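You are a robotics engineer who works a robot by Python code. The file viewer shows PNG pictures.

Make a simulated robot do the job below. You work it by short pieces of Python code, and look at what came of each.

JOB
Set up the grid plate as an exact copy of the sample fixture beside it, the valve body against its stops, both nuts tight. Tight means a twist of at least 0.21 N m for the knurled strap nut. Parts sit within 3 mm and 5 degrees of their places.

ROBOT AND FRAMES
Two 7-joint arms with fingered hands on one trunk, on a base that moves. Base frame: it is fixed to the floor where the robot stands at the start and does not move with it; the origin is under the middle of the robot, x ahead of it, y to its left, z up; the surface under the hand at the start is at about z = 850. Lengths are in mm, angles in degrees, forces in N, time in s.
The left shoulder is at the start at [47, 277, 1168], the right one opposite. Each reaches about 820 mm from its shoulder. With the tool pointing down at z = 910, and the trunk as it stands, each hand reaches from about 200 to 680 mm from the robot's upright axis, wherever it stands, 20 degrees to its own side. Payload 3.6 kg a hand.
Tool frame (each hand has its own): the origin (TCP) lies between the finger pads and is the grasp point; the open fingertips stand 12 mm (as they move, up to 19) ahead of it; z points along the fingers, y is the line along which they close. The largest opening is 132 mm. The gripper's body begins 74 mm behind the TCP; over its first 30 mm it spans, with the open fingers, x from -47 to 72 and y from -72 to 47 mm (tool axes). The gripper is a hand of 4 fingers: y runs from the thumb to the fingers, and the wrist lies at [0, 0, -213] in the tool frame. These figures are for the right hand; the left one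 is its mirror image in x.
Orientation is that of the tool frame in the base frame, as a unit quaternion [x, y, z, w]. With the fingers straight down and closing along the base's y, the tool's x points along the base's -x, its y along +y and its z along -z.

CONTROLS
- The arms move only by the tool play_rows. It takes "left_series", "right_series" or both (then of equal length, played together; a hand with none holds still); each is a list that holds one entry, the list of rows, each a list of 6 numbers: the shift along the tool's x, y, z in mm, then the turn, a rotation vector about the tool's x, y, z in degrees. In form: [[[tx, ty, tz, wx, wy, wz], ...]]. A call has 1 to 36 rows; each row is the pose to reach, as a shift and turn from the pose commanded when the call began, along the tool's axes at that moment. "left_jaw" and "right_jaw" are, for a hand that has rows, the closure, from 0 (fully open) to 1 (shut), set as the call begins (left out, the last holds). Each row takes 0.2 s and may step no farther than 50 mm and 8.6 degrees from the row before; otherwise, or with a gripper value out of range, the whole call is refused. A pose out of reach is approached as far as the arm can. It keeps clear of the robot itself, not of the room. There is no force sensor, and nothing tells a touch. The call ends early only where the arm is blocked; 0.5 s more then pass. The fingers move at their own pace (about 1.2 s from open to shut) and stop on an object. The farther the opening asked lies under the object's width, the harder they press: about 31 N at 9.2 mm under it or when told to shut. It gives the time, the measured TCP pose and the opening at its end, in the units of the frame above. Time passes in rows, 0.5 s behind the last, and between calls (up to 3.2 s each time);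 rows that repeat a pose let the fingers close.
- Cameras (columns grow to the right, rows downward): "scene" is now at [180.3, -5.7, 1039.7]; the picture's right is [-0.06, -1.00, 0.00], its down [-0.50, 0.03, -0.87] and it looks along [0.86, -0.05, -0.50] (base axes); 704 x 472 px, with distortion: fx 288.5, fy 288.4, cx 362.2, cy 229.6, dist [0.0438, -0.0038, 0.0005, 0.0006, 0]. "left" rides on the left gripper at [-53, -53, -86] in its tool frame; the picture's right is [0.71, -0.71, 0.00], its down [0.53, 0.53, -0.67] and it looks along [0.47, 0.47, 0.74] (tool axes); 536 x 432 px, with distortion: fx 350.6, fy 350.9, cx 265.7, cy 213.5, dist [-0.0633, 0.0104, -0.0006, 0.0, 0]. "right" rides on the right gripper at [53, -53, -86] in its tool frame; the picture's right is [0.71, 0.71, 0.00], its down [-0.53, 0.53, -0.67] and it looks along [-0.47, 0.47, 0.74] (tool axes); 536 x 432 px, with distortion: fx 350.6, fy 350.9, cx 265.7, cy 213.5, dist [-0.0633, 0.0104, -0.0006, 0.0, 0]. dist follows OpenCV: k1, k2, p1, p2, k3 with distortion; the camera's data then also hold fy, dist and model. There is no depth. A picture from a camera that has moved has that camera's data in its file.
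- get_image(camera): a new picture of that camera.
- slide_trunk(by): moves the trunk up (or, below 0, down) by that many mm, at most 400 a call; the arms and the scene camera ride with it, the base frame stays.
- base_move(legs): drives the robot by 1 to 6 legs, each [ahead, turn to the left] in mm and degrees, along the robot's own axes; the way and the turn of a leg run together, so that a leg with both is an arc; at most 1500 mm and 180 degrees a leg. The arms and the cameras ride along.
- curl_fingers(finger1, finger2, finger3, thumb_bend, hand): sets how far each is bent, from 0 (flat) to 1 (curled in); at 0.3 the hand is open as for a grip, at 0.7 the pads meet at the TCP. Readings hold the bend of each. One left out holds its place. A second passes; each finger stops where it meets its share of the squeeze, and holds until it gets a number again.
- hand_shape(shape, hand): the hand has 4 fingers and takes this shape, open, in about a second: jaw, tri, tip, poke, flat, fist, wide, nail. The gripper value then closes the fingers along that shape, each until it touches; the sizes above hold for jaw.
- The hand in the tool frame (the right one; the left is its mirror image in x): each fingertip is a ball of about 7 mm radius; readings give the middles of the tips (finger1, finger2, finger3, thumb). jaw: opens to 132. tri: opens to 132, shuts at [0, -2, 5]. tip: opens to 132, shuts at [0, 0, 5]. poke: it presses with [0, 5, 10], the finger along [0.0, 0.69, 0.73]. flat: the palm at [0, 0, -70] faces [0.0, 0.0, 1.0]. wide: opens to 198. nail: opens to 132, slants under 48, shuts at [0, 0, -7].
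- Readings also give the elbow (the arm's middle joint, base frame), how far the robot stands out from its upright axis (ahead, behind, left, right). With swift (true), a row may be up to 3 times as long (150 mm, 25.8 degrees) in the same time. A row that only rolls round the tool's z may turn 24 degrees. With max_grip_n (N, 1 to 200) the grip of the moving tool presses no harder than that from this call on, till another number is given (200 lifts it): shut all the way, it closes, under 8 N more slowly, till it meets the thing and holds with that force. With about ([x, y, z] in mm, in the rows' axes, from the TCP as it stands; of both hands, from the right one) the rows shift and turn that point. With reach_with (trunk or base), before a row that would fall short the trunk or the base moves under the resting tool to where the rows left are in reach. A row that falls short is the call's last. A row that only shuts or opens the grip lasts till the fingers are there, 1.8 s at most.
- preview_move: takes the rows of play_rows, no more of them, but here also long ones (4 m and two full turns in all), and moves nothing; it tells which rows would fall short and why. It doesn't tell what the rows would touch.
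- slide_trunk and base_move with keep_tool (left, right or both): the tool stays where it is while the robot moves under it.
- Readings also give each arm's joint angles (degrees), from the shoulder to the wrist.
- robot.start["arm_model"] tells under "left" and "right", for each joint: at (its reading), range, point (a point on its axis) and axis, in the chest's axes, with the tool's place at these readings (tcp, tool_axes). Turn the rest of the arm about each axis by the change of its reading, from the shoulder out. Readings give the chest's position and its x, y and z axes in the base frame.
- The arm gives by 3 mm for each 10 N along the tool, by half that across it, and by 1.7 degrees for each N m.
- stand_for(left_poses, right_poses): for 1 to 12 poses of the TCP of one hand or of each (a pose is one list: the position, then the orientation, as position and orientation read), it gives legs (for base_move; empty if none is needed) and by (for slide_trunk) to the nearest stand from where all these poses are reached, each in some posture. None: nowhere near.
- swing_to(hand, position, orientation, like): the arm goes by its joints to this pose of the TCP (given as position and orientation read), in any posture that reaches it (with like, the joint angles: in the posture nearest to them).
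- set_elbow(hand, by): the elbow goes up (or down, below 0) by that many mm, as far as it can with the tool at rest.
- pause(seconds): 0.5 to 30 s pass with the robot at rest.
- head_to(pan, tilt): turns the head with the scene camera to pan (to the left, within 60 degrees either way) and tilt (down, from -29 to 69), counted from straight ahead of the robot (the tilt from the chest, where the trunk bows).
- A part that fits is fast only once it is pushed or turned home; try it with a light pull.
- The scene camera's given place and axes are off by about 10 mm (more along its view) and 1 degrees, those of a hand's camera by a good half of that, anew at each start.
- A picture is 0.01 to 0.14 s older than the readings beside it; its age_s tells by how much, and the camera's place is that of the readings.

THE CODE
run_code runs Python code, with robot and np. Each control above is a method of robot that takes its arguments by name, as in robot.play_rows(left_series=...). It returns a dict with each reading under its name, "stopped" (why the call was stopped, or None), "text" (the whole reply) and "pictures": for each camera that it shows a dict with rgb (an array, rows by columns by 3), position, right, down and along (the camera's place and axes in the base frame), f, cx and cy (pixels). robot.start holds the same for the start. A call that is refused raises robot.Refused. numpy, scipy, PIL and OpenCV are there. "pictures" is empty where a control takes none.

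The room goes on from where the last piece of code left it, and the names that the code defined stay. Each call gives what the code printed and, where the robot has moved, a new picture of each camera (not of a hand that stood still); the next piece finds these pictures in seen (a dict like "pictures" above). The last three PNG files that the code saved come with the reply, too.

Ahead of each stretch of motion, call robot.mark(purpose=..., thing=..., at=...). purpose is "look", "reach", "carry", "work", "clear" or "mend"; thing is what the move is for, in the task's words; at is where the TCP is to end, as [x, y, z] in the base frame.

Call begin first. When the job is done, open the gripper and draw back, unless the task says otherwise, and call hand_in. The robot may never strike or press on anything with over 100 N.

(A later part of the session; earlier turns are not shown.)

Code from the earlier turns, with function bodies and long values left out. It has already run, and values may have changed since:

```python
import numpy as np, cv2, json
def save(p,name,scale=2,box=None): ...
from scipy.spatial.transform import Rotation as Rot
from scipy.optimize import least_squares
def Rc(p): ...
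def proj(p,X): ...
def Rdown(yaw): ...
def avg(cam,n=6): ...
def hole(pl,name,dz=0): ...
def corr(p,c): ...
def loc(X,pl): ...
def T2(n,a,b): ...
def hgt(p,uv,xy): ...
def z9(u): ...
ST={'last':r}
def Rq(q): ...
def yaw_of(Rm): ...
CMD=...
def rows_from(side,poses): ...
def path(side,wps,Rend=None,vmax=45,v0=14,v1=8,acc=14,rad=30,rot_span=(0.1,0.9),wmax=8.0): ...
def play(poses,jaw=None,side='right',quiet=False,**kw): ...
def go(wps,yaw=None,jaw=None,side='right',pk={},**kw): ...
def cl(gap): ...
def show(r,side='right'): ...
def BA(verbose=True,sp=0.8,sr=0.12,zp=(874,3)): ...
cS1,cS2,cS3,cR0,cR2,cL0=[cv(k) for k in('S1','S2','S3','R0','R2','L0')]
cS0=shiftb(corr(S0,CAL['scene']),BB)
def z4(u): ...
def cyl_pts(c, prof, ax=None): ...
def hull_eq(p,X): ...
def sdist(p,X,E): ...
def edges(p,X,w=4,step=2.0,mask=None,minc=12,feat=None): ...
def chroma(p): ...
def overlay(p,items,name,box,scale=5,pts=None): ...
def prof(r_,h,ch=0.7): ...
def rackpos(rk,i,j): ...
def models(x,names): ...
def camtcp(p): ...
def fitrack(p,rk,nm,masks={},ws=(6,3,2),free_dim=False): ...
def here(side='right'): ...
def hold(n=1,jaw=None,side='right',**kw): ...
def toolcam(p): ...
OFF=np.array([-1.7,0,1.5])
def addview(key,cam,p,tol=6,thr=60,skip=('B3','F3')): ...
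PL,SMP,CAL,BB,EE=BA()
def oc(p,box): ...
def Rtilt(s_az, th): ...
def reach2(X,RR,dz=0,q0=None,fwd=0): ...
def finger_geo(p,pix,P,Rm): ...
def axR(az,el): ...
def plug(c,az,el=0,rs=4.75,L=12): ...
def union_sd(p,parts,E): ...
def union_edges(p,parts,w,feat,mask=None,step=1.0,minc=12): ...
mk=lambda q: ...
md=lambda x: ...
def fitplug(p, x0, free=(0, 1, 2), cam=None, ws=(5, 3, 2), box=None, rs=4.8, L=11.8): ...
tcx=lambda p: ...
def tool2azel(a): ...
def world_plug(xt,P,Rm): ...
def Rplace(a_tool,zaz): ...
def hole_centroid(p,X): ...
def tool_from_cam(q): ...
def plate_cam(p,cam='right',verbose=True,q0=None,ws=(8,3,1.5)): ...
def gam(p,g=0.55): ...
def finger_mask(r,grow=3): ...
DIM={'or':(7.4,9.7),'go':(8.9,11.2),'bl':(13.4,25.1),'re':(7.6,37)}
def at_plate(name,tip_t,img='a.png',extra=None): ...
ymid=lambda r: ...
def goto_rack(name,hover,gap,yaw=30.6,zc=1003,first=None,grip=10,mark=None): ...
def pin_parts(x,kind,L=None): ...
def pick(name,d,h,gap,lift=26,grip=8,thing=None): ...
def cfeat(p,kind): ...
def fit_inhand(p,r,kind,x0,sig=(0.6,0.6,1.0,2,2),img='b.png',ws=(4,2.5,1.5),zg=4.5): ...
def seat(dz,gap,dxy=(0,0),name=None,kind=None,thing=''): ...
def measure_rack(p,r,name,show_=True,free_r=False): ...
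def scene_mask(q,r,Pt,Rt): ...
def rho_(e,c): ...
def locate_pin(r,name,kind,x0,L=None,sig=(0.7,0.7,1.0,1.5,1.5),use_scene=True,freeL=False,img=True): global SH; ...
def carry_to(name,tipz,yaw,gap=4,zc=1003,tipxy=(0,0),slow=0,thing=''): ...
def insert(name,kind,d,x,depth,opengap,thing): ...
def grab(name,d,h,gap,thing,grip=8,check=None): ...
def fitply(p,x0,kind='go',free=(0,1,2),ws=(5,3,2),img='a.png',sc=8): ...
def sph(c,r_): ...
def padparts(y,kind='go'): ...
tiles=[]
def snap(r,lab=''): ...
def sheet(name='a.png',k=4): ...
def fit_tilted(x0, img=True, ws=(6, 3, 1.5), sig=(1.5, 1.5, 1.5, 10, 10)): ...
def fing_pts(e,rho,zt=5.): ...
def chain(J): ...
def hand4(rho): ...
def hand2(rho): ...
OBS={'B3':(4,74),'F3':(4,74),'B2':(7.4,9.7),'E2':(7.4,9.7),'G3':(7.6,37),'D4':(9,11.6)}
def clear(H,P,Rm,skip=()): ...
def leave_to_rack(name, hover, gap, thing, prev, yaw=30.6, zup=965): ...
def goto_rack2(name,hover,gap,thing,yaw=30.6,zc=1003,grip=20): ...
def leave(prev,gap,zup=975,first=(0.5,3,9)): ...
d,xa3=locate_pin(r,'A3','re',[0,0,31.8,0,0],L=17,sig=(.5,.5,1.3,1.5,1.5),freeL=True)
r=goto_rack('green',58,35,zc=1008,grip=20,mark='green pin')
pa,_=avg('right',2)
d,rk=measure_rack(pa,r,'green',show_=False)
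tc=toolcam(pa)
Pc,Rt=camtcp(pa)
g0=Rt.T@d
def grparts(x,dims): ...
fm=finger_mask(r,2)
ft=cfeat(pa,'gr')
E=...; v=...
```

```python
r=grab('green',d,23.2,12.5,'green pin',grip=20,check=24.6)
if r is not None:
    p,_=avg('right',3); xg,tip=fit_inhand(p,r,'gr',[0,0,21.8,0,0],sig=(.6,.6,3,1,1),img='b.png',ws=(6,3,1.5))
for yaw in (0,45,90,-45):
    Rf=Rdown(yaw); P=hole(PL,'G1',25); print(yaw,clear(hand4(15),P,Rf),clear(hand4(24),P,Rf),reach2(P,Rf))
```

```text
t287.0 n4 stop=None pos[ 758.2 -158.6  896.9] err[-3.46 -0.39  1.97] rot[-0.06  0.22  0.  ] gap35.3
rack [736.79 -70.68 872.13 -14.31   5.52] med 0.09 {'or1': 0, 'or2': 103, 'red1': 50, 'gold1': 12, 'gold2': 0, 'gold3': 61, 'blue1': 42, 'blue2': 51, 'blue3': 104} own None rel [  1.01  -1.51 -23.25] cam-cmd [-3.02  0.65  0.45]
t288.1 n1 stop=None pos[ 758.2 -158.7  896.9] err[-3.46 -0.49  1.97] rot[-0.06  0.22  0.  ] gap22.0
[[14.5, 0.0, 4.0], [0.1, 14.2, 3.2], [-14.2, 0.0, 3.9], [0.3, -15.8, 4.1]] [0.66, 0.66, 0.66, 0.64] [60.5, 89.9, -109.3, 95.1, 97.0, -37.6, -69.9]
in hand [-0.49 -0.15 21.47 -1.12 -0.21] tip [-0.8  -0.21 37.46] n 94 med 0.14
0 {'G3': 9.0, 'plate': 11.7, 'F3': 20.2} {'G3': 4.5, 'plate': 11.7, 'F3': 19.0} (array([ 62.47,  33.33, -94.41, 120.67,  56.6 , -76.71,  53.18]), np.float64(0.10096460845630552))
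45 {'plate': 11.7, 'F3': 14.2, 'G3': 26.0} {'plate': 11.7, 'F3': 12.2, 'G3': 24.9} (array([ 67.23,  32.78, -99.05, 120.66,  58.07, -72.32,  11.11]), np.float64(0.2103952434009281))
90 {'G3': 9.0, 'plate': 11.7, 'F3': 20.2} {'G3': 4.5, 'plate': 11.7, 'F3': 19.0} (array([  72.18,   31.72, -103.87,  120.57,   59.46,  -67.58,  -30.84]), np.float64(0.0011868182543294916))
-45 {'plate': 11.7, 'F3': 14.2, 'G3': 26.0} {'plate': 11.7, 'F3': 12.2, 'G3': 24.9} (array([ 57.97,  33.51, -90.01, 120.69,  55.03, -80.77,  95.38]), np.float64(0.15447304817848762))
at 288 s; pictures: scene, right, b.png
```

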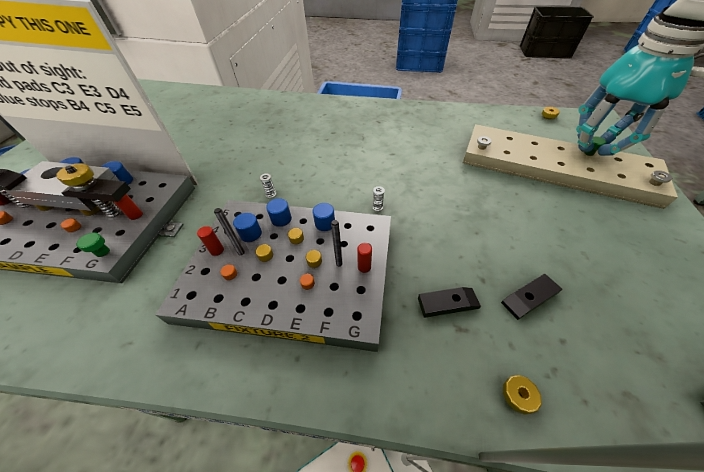

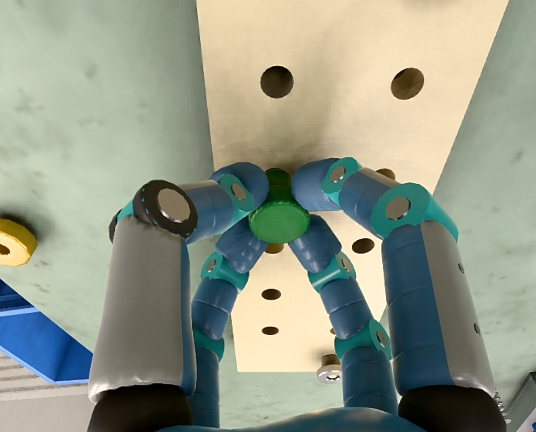

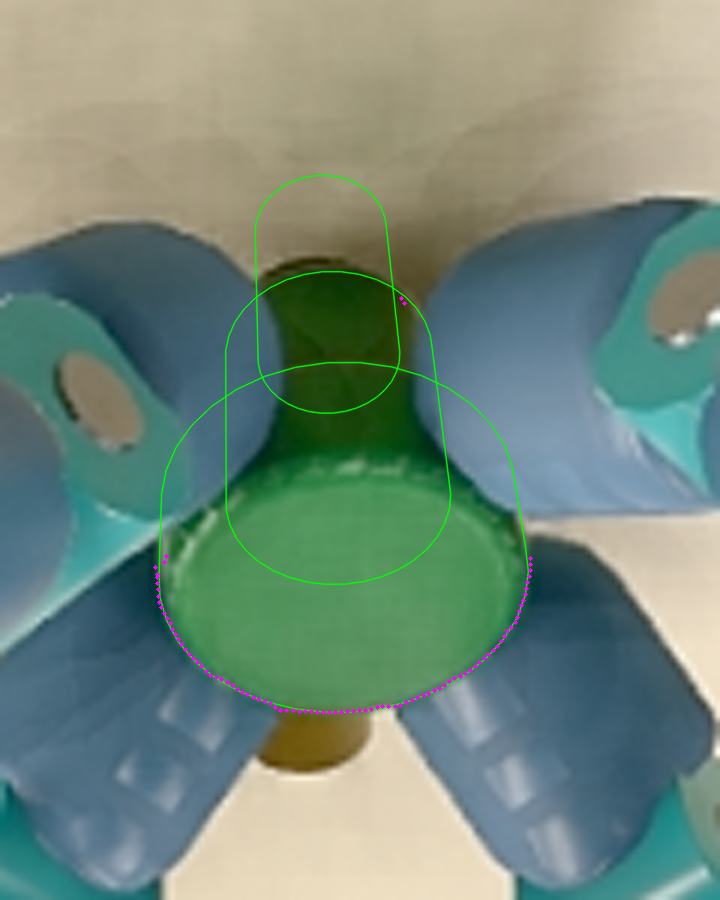

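```python
r=carry_to('G1',38.5,135,gap=5,zc=985,thing='green pin'); show(r)
d,xg1=locate_pin(r,'G1','gr',[0,0,21.8,0,0],L=16.5,sig=(.5,.5,1.0,1.5,1.5),freeL=True)
```

```text
t293.1 n23 stop=None pos[429.8 168.1 916. ] err[-2.12 -0.71 -1.66] rot[ 0.    0.   -0.03] gap21.1
[[14.5, 0.0, 4.0], [0.1, 14.2, 3.2], [-14.2, 0.0, 3.9], [0.3, -15.8, 4.1]] [0.66, 0.66, 0.66, 0.64] [76.8, 31.9, -105.1, 123.4, 62.1, -66.2, -73.1]
9 holes med 0.08 cam corr [-1.47 -1.22 -1.23 -0.03  0.06  0.03] bias 0.22
12 holes med 0.06 cam corr [ 0.41 -0.04 -0.45 -0.03 -0.03 -0.05] bias -0.05
in hand [-0.37 -0.41 21.71 -0.11 -1.56 16.6 ] tip [-0.4  -0.86 38.3 ] n 141 37 tip-hole [0.43 1.54 3.88] tool-cmd [-0.93  1.58 -0.32]
at 293 s; pictures: scene, right, a.png, b.png
```

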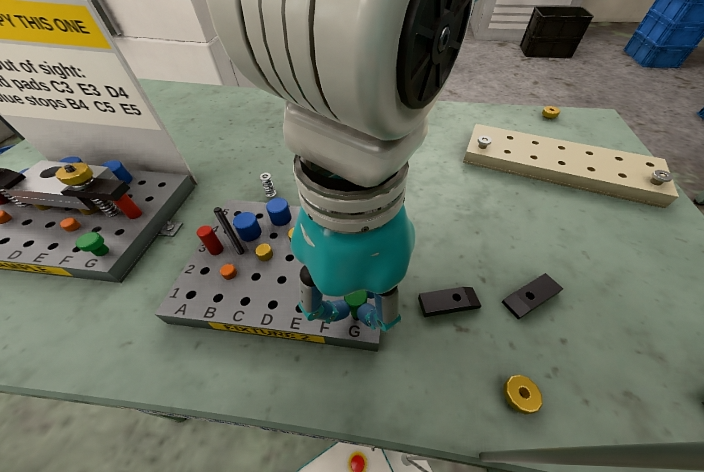

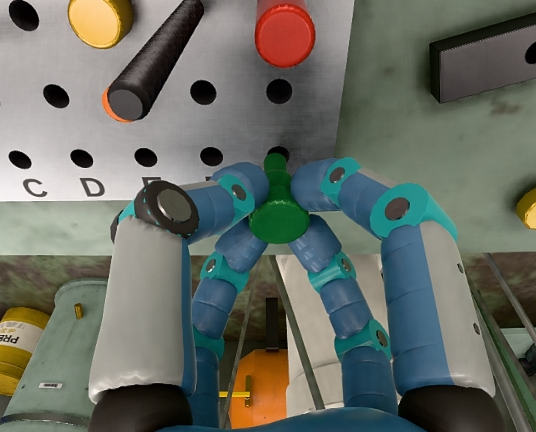

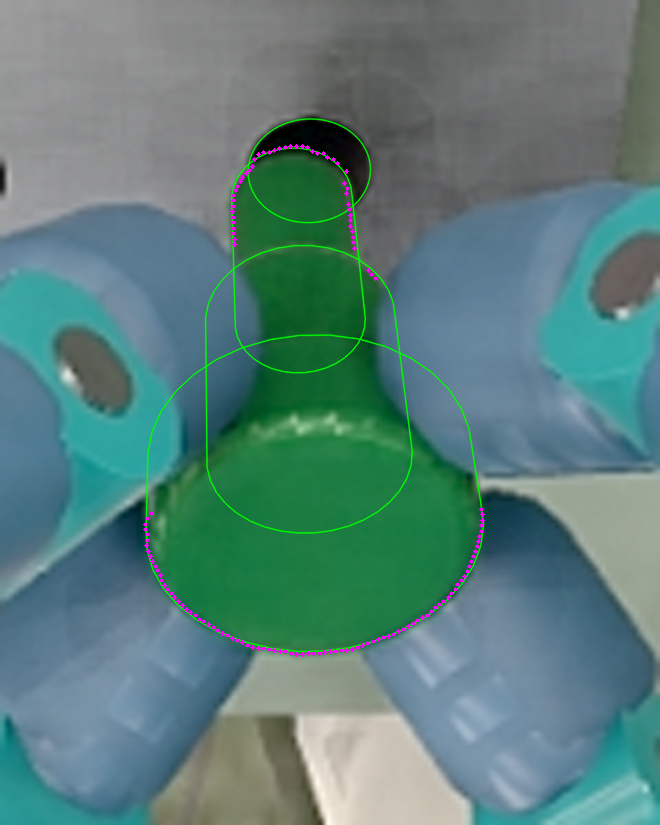

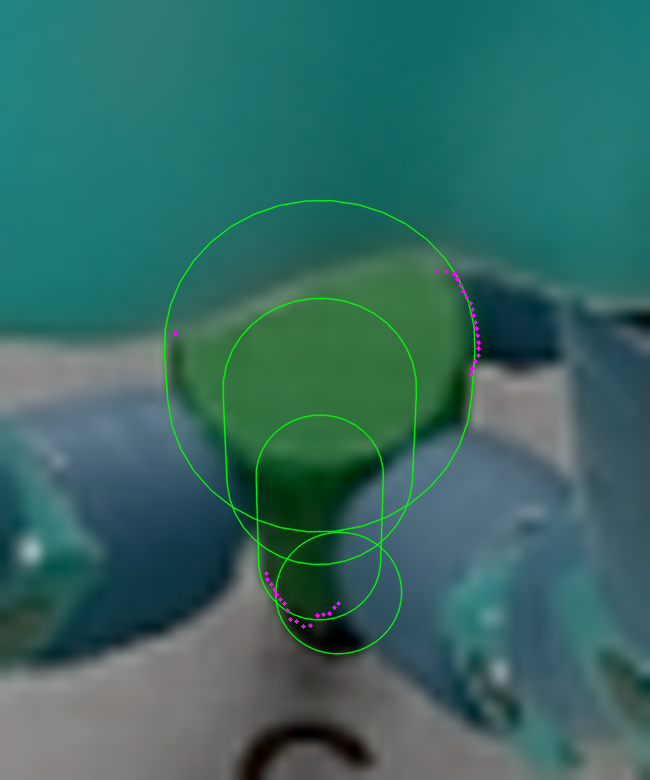

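```python
r=insert('G1','gr',d,xg1,13.5,34,'green pin')
if r is not None:
    OBS['G1']=(11,24); show(r)
    pp,_=avg('right',2); q,m=plate_cam(pp); G=hole(PL,'G1')
    overlay(gam(q,.7),[cyl_pts(G,[(6.8,0),(6.8,15)]),cyl_pts(G,[(11,15),(11,23),(10,24)])],'a.png',(212,135,352,285),5)
```

```text
t294.4 n5 stop=None pos[430.8 167.5 910.8] err[-0.69  0.23  1.22] rot[ 0.11 -0.04 -0.03] gap21.1
in hand [-0.93  0.13 22.27 -0.53 -1.3 ] tip [-1.07 -0.23 38.27] n 143 med 0.22
after entering: nominal tip-hole [ 0.46  0.13 -1.84]
top shift px 0.12
CHECK
at 294 s; pictures: scene, right, b.png
```

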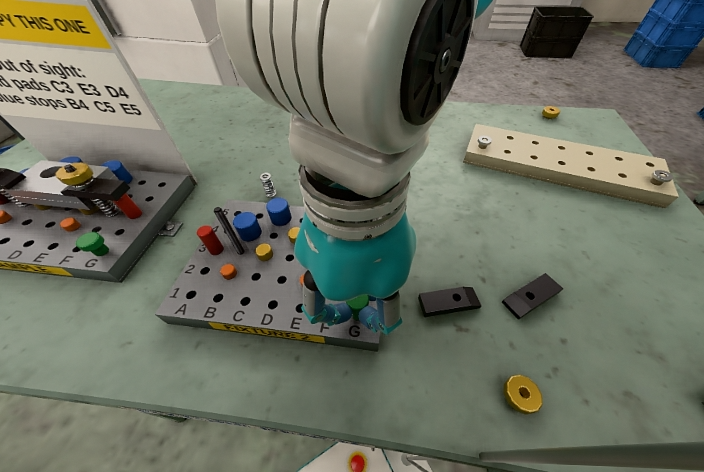

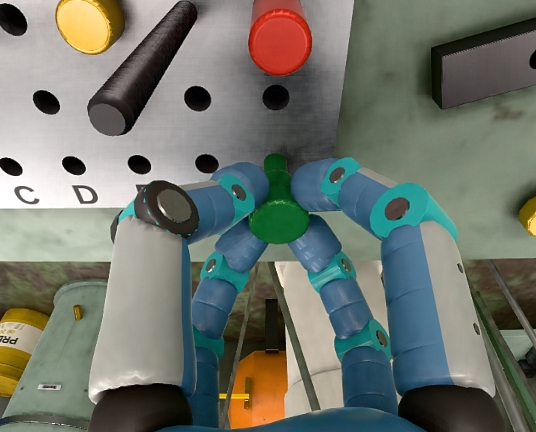

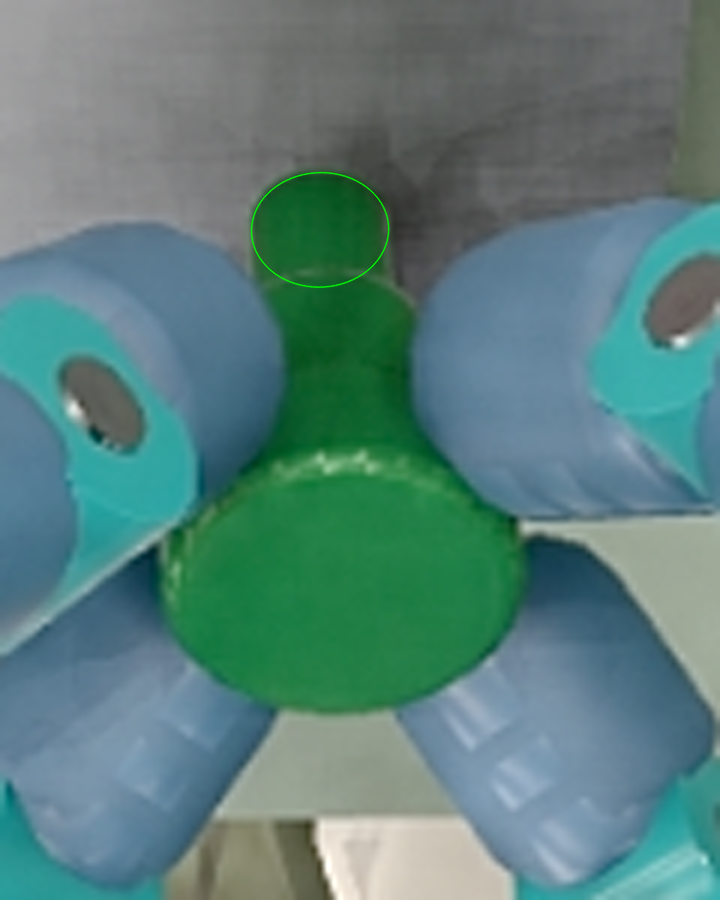

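```python
Rm=CMD['right'][1]; p=here()
r=play([(p+[0,0,-2],Rm),(p+[-.2,0,-4.5],Rm)]); d,pp,q=at_plate('G1',[-0.4,-0.86,38.3],img=None); show(r)
if d[2]<-5.3:
    r,pp,q=seat(13.5+d[2],34,(0,0),'G1','gr','green pin'); OBS['G1']=(11,24); show(r); G=hole(PL,'G1')
    overlay(gam(q,.7),[cyl_pts(G,[(6.8,0),(6.8,15)]),cyl_pts(G,[(11,15),(11,23),(10,24)])],'a.png',(212,135,352,285),5)
```

```text
t295.3 n2 stop=None pos[428.7 168.1 906.9] err[-2.59  0.83  1.82] rot[ 0.    0.   -0.03] gap21.2
8 holes med 0.08 cam corr [-1.03 -1.58 -1.    0.1   0.11  0.07] bias 0.24
tip-hole [-0.02 -0.26 -6.14] tool-cmd [-0.79  1.32  2.24] tilt [-0.19 -0.05]
[[14.5, 0.0, 4.0], [0.1, 14.2, 3.2], [-15.1, -0.4, 3.9], [0.3, -15.8, 4.1]] [0.66, 0.66, 0.66, 0.64] [75.7, 31.4, -105.9, 122.5, 60.6, -65.7, -73.0]
t296.2 n3 stop=None pos[429.1 169.3 898.6] err[-2.19  2.03  0.88] rot[ 0.    0.   -0.03] gap21.0
t297.6 n1 stop=None pos[429.2 169.5 898.8] err[-2.09  2.23  1.08] rot[ 0.11 -0.04 -0.03] gap32.5
4 holes med 0.07 cam corr [ 0.03 -0.54 -1.89 -0.01 -0.02 -0.  ] bias 0.27
[[23.6, -0.4, 4.8], [0.3, 22.8, 5.5], [-22.9, 0.2, 5.5], [-0.1, -23.8, 5.0]] [0.6, 0.6, 0.6, 0.6] [74.9, 30.9, -106.4, 121.2, 59.8, -65.2, -73.4]
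at 298 s; pictures: scene, right, a.png
```

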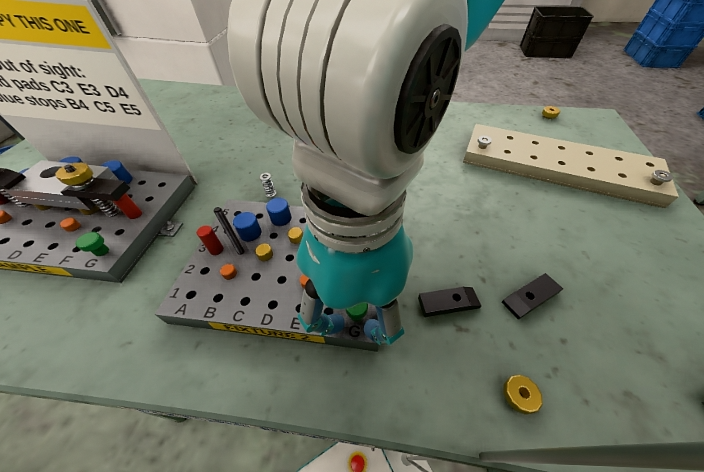

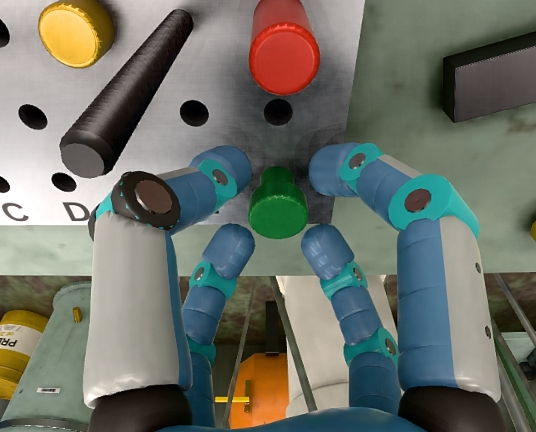

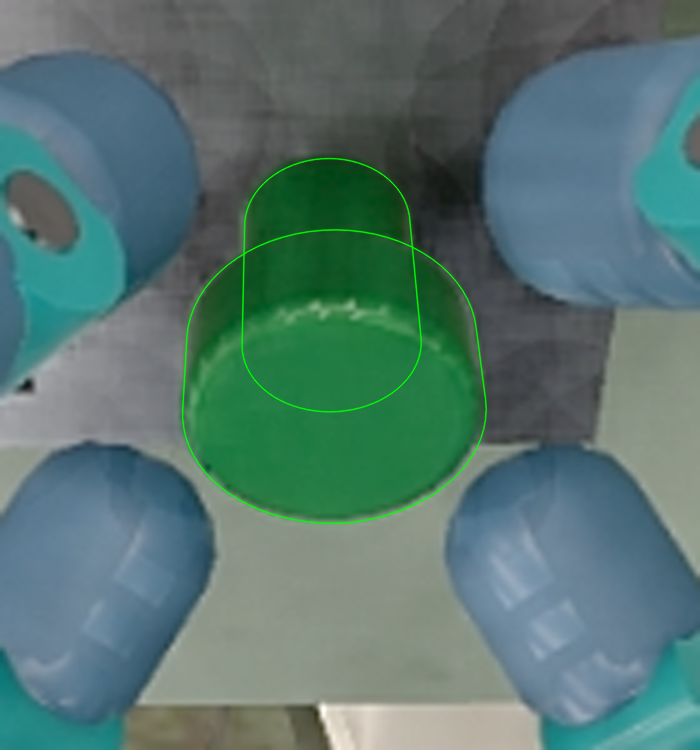

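```python
cands=[]
for n,v in list(globals().items()):
    if isinstance(v,dict) and 'rgb' in v and 'position' in v and 'dist' in v:
        try:
            X=np.array([408,-200,878.]); Xc=(X-np.array(v['position']))@Rc(v)
            if Xc[2]>30:
                uv=proj(v,X); H,W_=v['rgb'].shape[:2]
                if 10<uv[0]<W_-10 and 10<uv[1]<H-10 and np.abs(Xc[:2]).max()<1.3*Xc[2]: cands.append((round(float(np.linalg.norm(Xc))),n,uv.round()))
        except Exception as e: pass
cands.sort(key=lambda c:c[0]); print(cands[:20])
T=[]
for dist,n,uv in cands[:12]:
    v=globals()[n]; b=int(80*v['f']/dist); u=uv.astype(int); im=cv2.copyMakeBorder(v['rgb'],200,200,200,200,0)[u[1]+200-b:u[1]+200+b,u[0]+200-b:u[0]+200+b]
    im=cv2.resize(im,(380,380),interpolation=cv2.INTER_CUBIC); cv2.putText(im,n,(5,20),0,.7,(255,0,0),2); T.append(im)
tiles[:]=T; sheet()
```

```text
[(332, 'cS0', array([552., 253.])), (340, 'S0', array([548., 251.])), (344, 'R0', array([130.,  17.])), (346, 'cR0', array([141.,  22.])), (432, 'cS3', array([586., 348.])), (436, 'S4', array([584., 346.])), (436, 'S7', array([583., 346.])), (437, 'S3', array([583., 346.])), (437, 'S5', array([583., 345.]))]
at 298 s; pictures: a.png
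```

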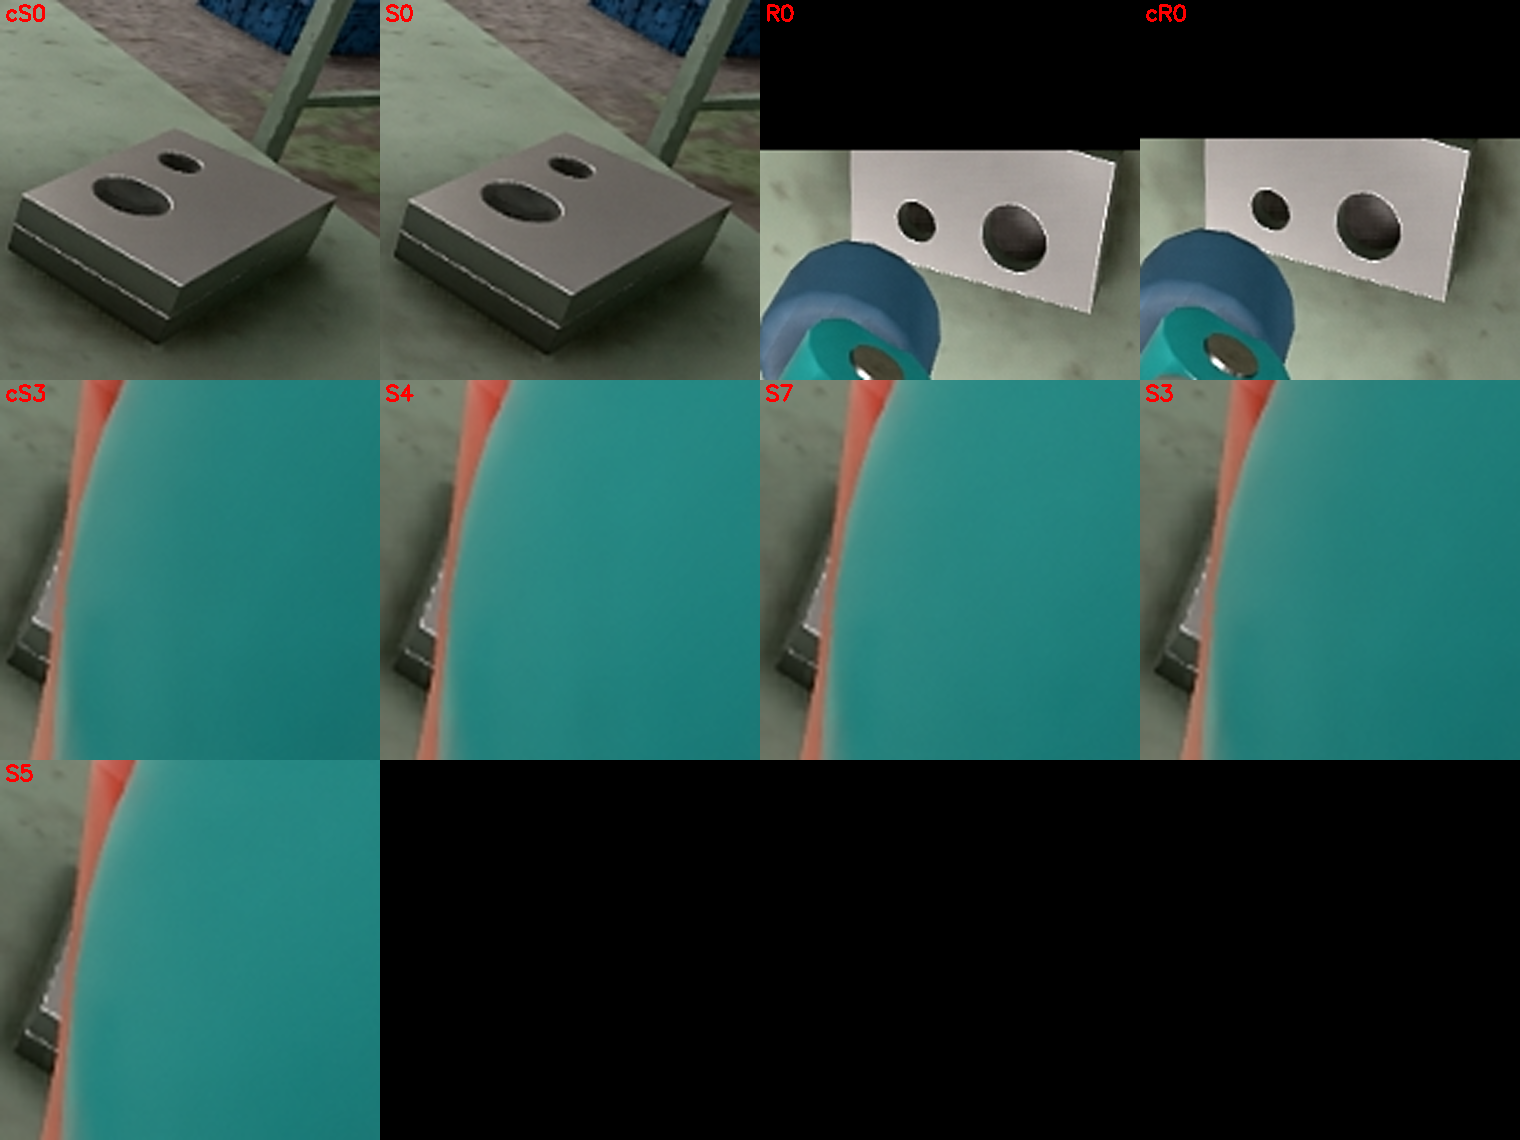

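```python
save(gam(cS0,.6),'a.png',8,(475,220,630,320)); save(gam(cR0,.6),'b.png',7,(70,0,230,100))
print(cS0['position'],cR0['position'])
```

```text
[ 185.73  -10.19 1035.99] [ 281.36 -179.53 1199.66]
at 298 s; pictures: a.png, b.png
```

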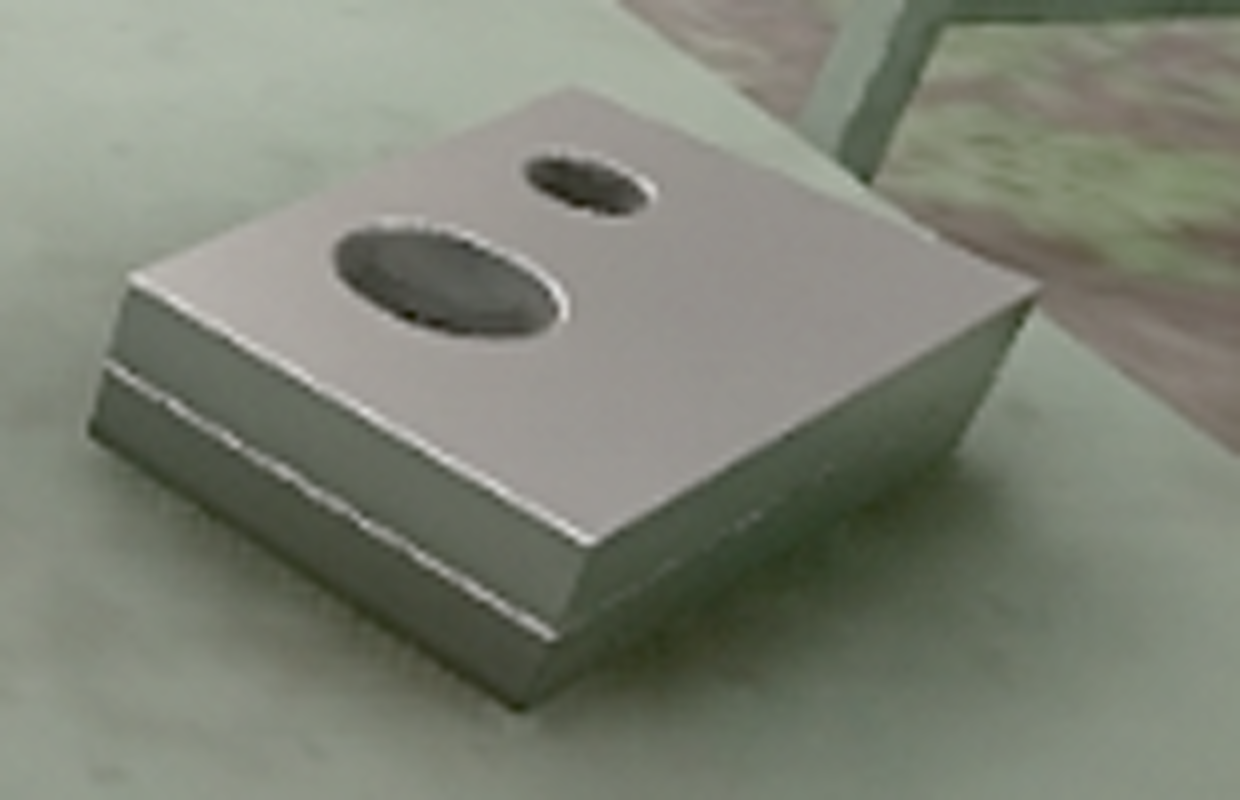

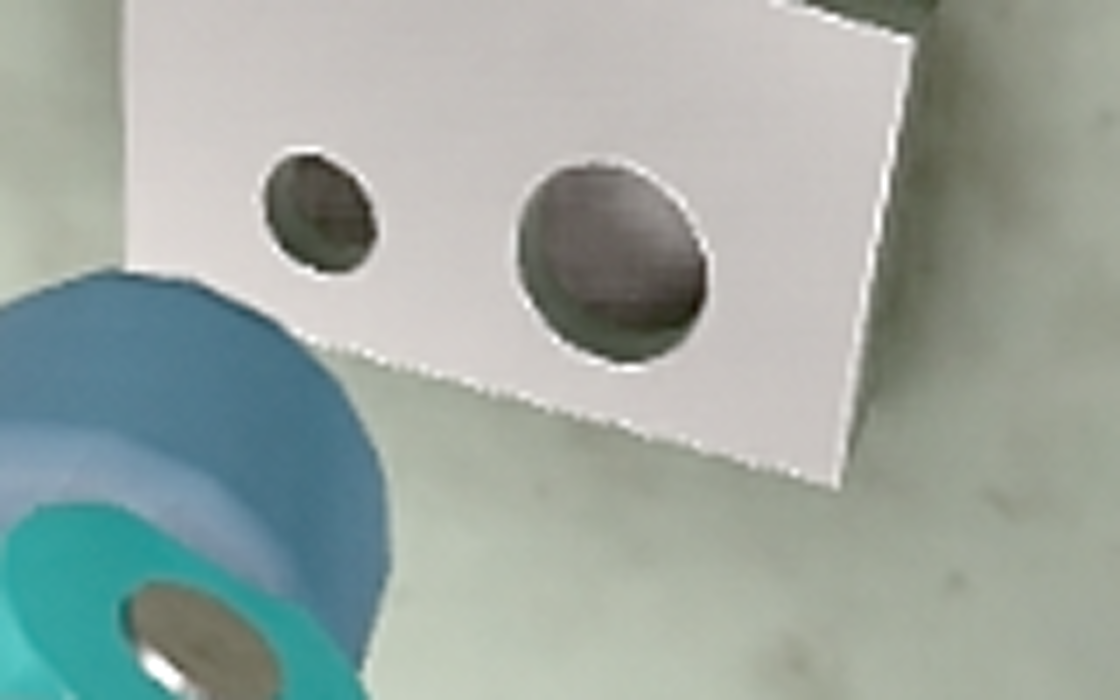

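```python
def bodyX(x,P):  # x: cx,cy,ztop,yaw ; P local points (a,b,z from top)
    return np.array(P,float)@Rot.from_euler('z',x[3],degrees=True).as_matrix().T+x[:3]
uS=(np.array([[128,274],[590,548],[1042,288],[568,85],[88,433],[522,712],[955,450],[450,280],[590,183]])+.5)/8-.5+[475,220]
uR=(np.array([[917,37],[840,491],[614,261],[320,210]])+.5)/7-.5+[70,0]
def res(v):
    A,B,H=v[4:7]; big=[v[7],v[8],0]; sm=[v[9],v[10],0]
    PS=[[A,B,0],[-A,B,0],[-A,-B,0],[A,-B,0],[A,B,-H],[-A,B,-H],[-A,-B,-H],big,sm]; PR=[[-A,B,0],[A,B,0],big,sm]
    return np.r_[(proj(cS0,bodyX(v[:4],PS))-uS).ravel(),(proj(cR0,bodyX(v[:4],PR)+[v[11],v[12],0])-uR).ravel(),(v[2]-v[6]-851)/1.,v[11:13]/2]
s=least_squares(res,[408,-200,877,30,30,46,25,8,13,8,-20,0,0]); BV=s.x; print(BV,np.abs(s.fun).max())
```

```text
[ 409.25 -196.94  874.57   28.58   27.67   44.6    23.86    7.62   12.73   11.75  -23.11   -0.     -0.98] 0.5571225644604141
at 298 s; pictures: none, as the robot has not moved
```

```python
def plateP(u,v,z=0):
    a=np.radians(PL[3]); return np.array([PL[0]+u*np.cos(a)-v*np.sin(a),PL[1]+u*np.sin(a)+v*np.cos(a),PL[2]+z])
for yaw in (118.6,-61.4):
    for dz in (0,100):
        print(yaw,dz,reach2([409,-197,871],Rdown(yaw),dz),reach2([409,-197,950],Rdown(yaw),dz))
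    ps=path('right',[[here()[0],here()[1],990],[409,-150,975],[409,-197,935]],Rdown(yaw),rad=[40,40],rot_span=(.2,.9))
    pv=robot.preview_move(right_series=[rows_from('right',ps)]); print(len(ps),pv['text'][:700])
    print('plate',reach2(plateP(18.8,1.8,32),Rdown(yaw-27.8)))
print(robot.start['arm_model']['right'] if False else [j['range'] for j in robot.start['arm_model']['right']['joints']] if 'joints' in robot.start['arm_model']['right'] else robot.start['arm_model']['right'].keys())
```

```text
118.6 0 (array([  44.71,   79.02, -145.  ,  142.  ,  -15.49,  -56.35,  -51.65]), np.float64(3.8480544608853275)) (array([  48.68,  103.74, -145.  ,  142.  ,  -13.71,  -31.87,  -68.71]), np.float64(66.15795143413776))
118.6 100 (array([  34.09,   65.28, -134.71,  122.85,  -12.8 ,  -51.86,  -46.12]), np.float64(0.0013248459681615588)) (array([  43.77,   74.66, -144.49,  138.81,  -15.27,  -56.97,  -48.49]), np.float64(0.02376252060920428))
12 right hand would fall short: row 5, 6, 7, 8, 9, 10, 11, 12 (row 5: joint 4 at its end (1 is at the shoulder); short by 40.0 mm and 2.0 degrees; the last pose is in reach with the trunk moved by 50.0 mm; with reach_with the robot looks for a place from which the rows are in reach)
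right fingertips at the last pose, as now bent (base frame): [[418.0, -218.0, 931.0], [386.0, -208.0, 931.0], [396.0, -176.0, 931.0], [428.0, -185.0, 931.0]]
plate (array([ 73.66,  28.89, -95.29,  97.52,  73.59, -66.61, -55.42]), np.float64(0.014135811547318527))
-61.4 0 (array([  50.25,   22.  , -145.  ,  142.  ,   23.35, -100.22, -170.  ]), np.float64(164.0351276348633)) (array([  56.27,    4.36, -145.  ,  142.  ,   39.54,  -99.17, -170.  ]), np.float64(197.11440775484897))
-61.4 100 (array([  55.35,   20.98, -145.  ,  137.54,   24.4 ,  -86.41, -170.  ]), np.float64(192.15666357211222)) (array([  59.61,    8.06, -145.  ,  142.  ,   34.86,  -92.35, -170.  ]), np.float64(185.58708879201853))
26 right hand would fall short: row 7, 8, 9, 10, 11, 12, 13, 14, 15, 16, 17, 18, 19, 20, 21, 22, 23, 24, 25, 26 (row 7: joint 4 at its end (1 is at the shoulder); short by 5.0 mm and 2.0 degrees; the last pose is in reach with the trunk moved by 50.0 mm; with reach_with the robot looks for a place from which the rows are in reach)
right fingertips at the last pose, as now bent (base frame): [[395.0, -175.0, 931.0], [427.0, -186.0, 931.0], [418.0, -217.0, 931.0], [385.0, -208.0, 931.0]]
plate (array([ 114.14,    4.  , -145.  ,  107.92,   51.95,  -11.48, -170.  ]), np.float64(49.2752113241656))
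dict_keys(['at', 'range', 'point', 'axis', 'slides', 'tcp', 'tool_axes'])
at 298 s; pictures: scene
```

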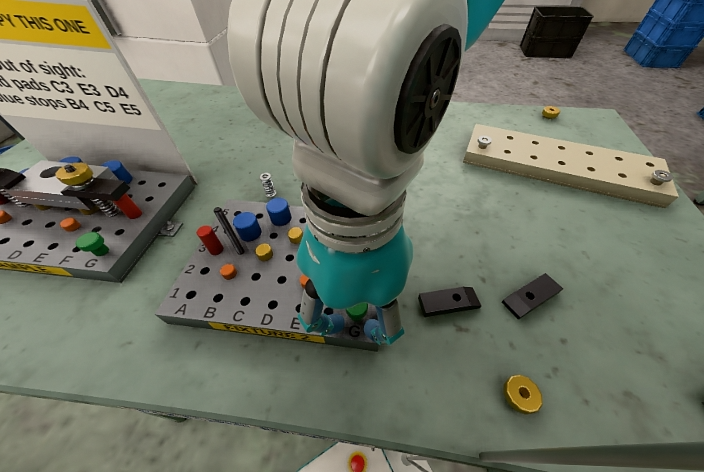

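```python
robot.mark(purpose="clear", thing="green pin", at=(here()+[0,0,95]).tolist())
r=robot.slide_trunk(by=95); ST['last']=r; CMD['right'][0]=here()+[0,0,95]
print(r['stopped'],np.array(r['right_position'])-here(),Rot.from_matrix(Rq(r['right_orientation'])@CMD['right'][1].T).as_rotvec(degrees=True),r['chest position'],r['chest axes'],r['trunk travel left (down, up)'],r['left_position'])
s_,_=avg('scene',3); save(s_,'a.png',2); print(s_['position'],proj(corr(s_,CAL['scene']),BV[:3]))
```

```text
None [-2.59  2.13 -0.32] [ 0.    0.   -0.03] [163.4, 92.6, 1400.9] [[0.7876, 0.6162, -0.0003], [-0.6162, 0.7876, 0.0], [0.0002, 0.0002, 1.0]] [-676.0, 0.0] [371.8, 554.4, 1389.8]
[ 307.4  150.4 1260.5] [695.06 426.81]
at 299 s; pictures: scene, right, left, a.png
```

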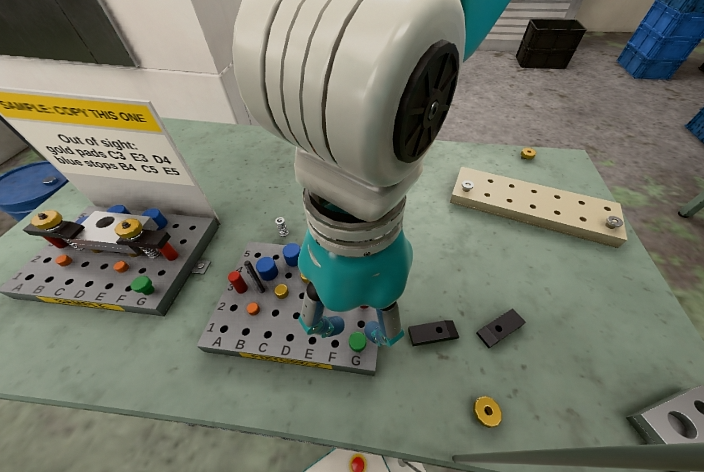

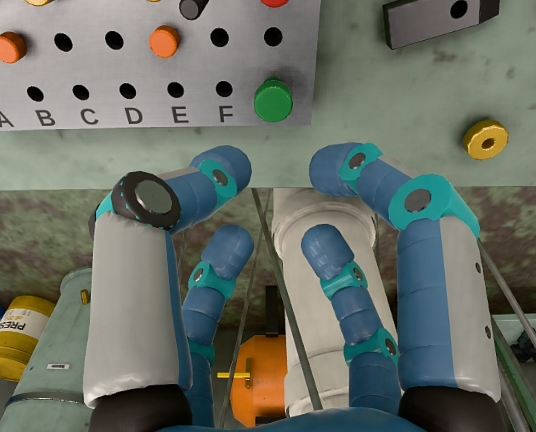

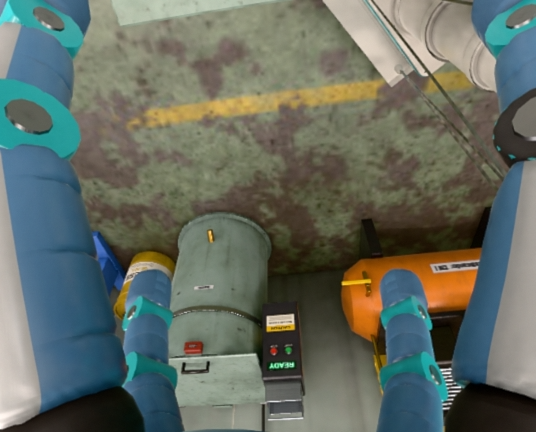

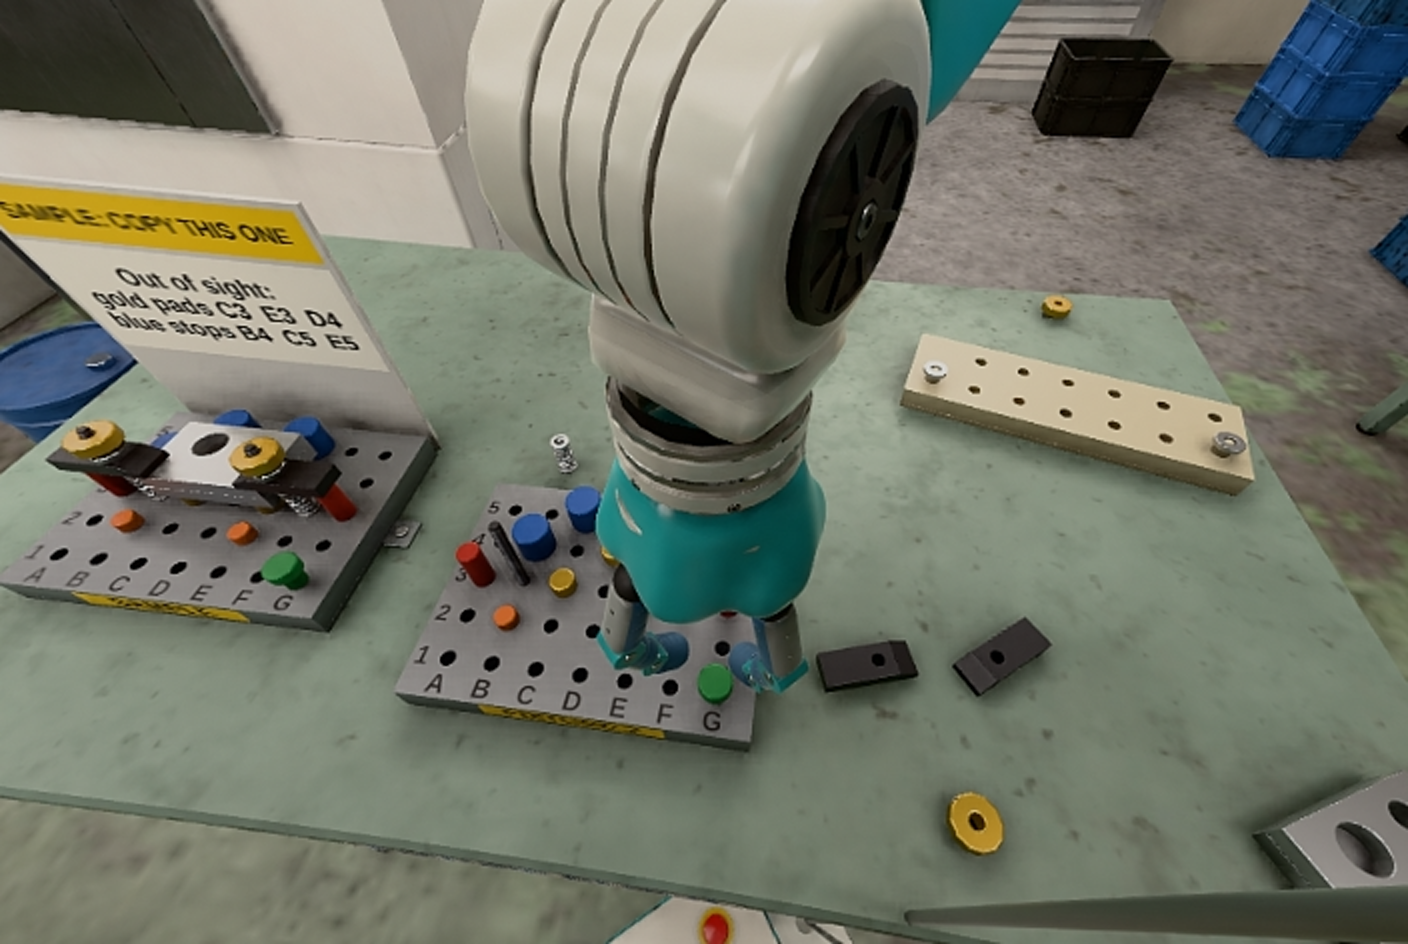

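```python
tgt=np.array([BV[0],BV[1],BV[2]+45])-OFF; p=here()
ps=path('right',[[440,20,985],[425,-130,950],tgt],Rdown(118.6),rad=[60,50],rot_span=(.1,.9),v0=12,v1=6,acc=10)
pv=robot.preview_move(right_series=[rows_from('right',ps)]); print(pv['text'][:400])
if 'every row' in pv['text']:
    robot.mark(purpose="reach", thing="valve body", at=tgt.tolist())
    r=robot.hand_shape(shape='tip',hand='right'); show(r)
    r=play(ps,cl(80)); show(r)
    RB1,_=avg('right',3); save(RB1,'a.png',2)
```

```text
every row is in reach
right fingertips at the last pose, as now bent (base frame): [[420.0, -218.0, 914.0], [388.0, -207.0, 914.0], [397.0, -175.0, 914.0], [429.0, -185.0, 914.0]]
[[88.4, 0.0, -3.5], [0.3, 72.4, 5.4], [-90.0, 0.2, -3.9], [0.3, -72.0, 6.1]] [0.15, 0.31, 0.12, 0.32] [74.1, 30.9, -106.3, 120.8, 59.5, -65.4, -73.8]
t303.4 n12 stop=None pos[ 407.  -196.3  918.5] err[-3.95  0.64  0.43] rot[0.08 0.35 0.22] gap80.7
[[95.1, 0.4, -8.3], [0.2, 47.0, 5.9], [-92.6, 0.1, -5.2], [0.4, -47.4, 5.2]] [0.06, 0.46, 0.09, 0.45] [31.6, 76.6, -129.6, 134.5, -10.8, -54.1, -57.2]
at 303 s; pictures: scene, right, a.png
```

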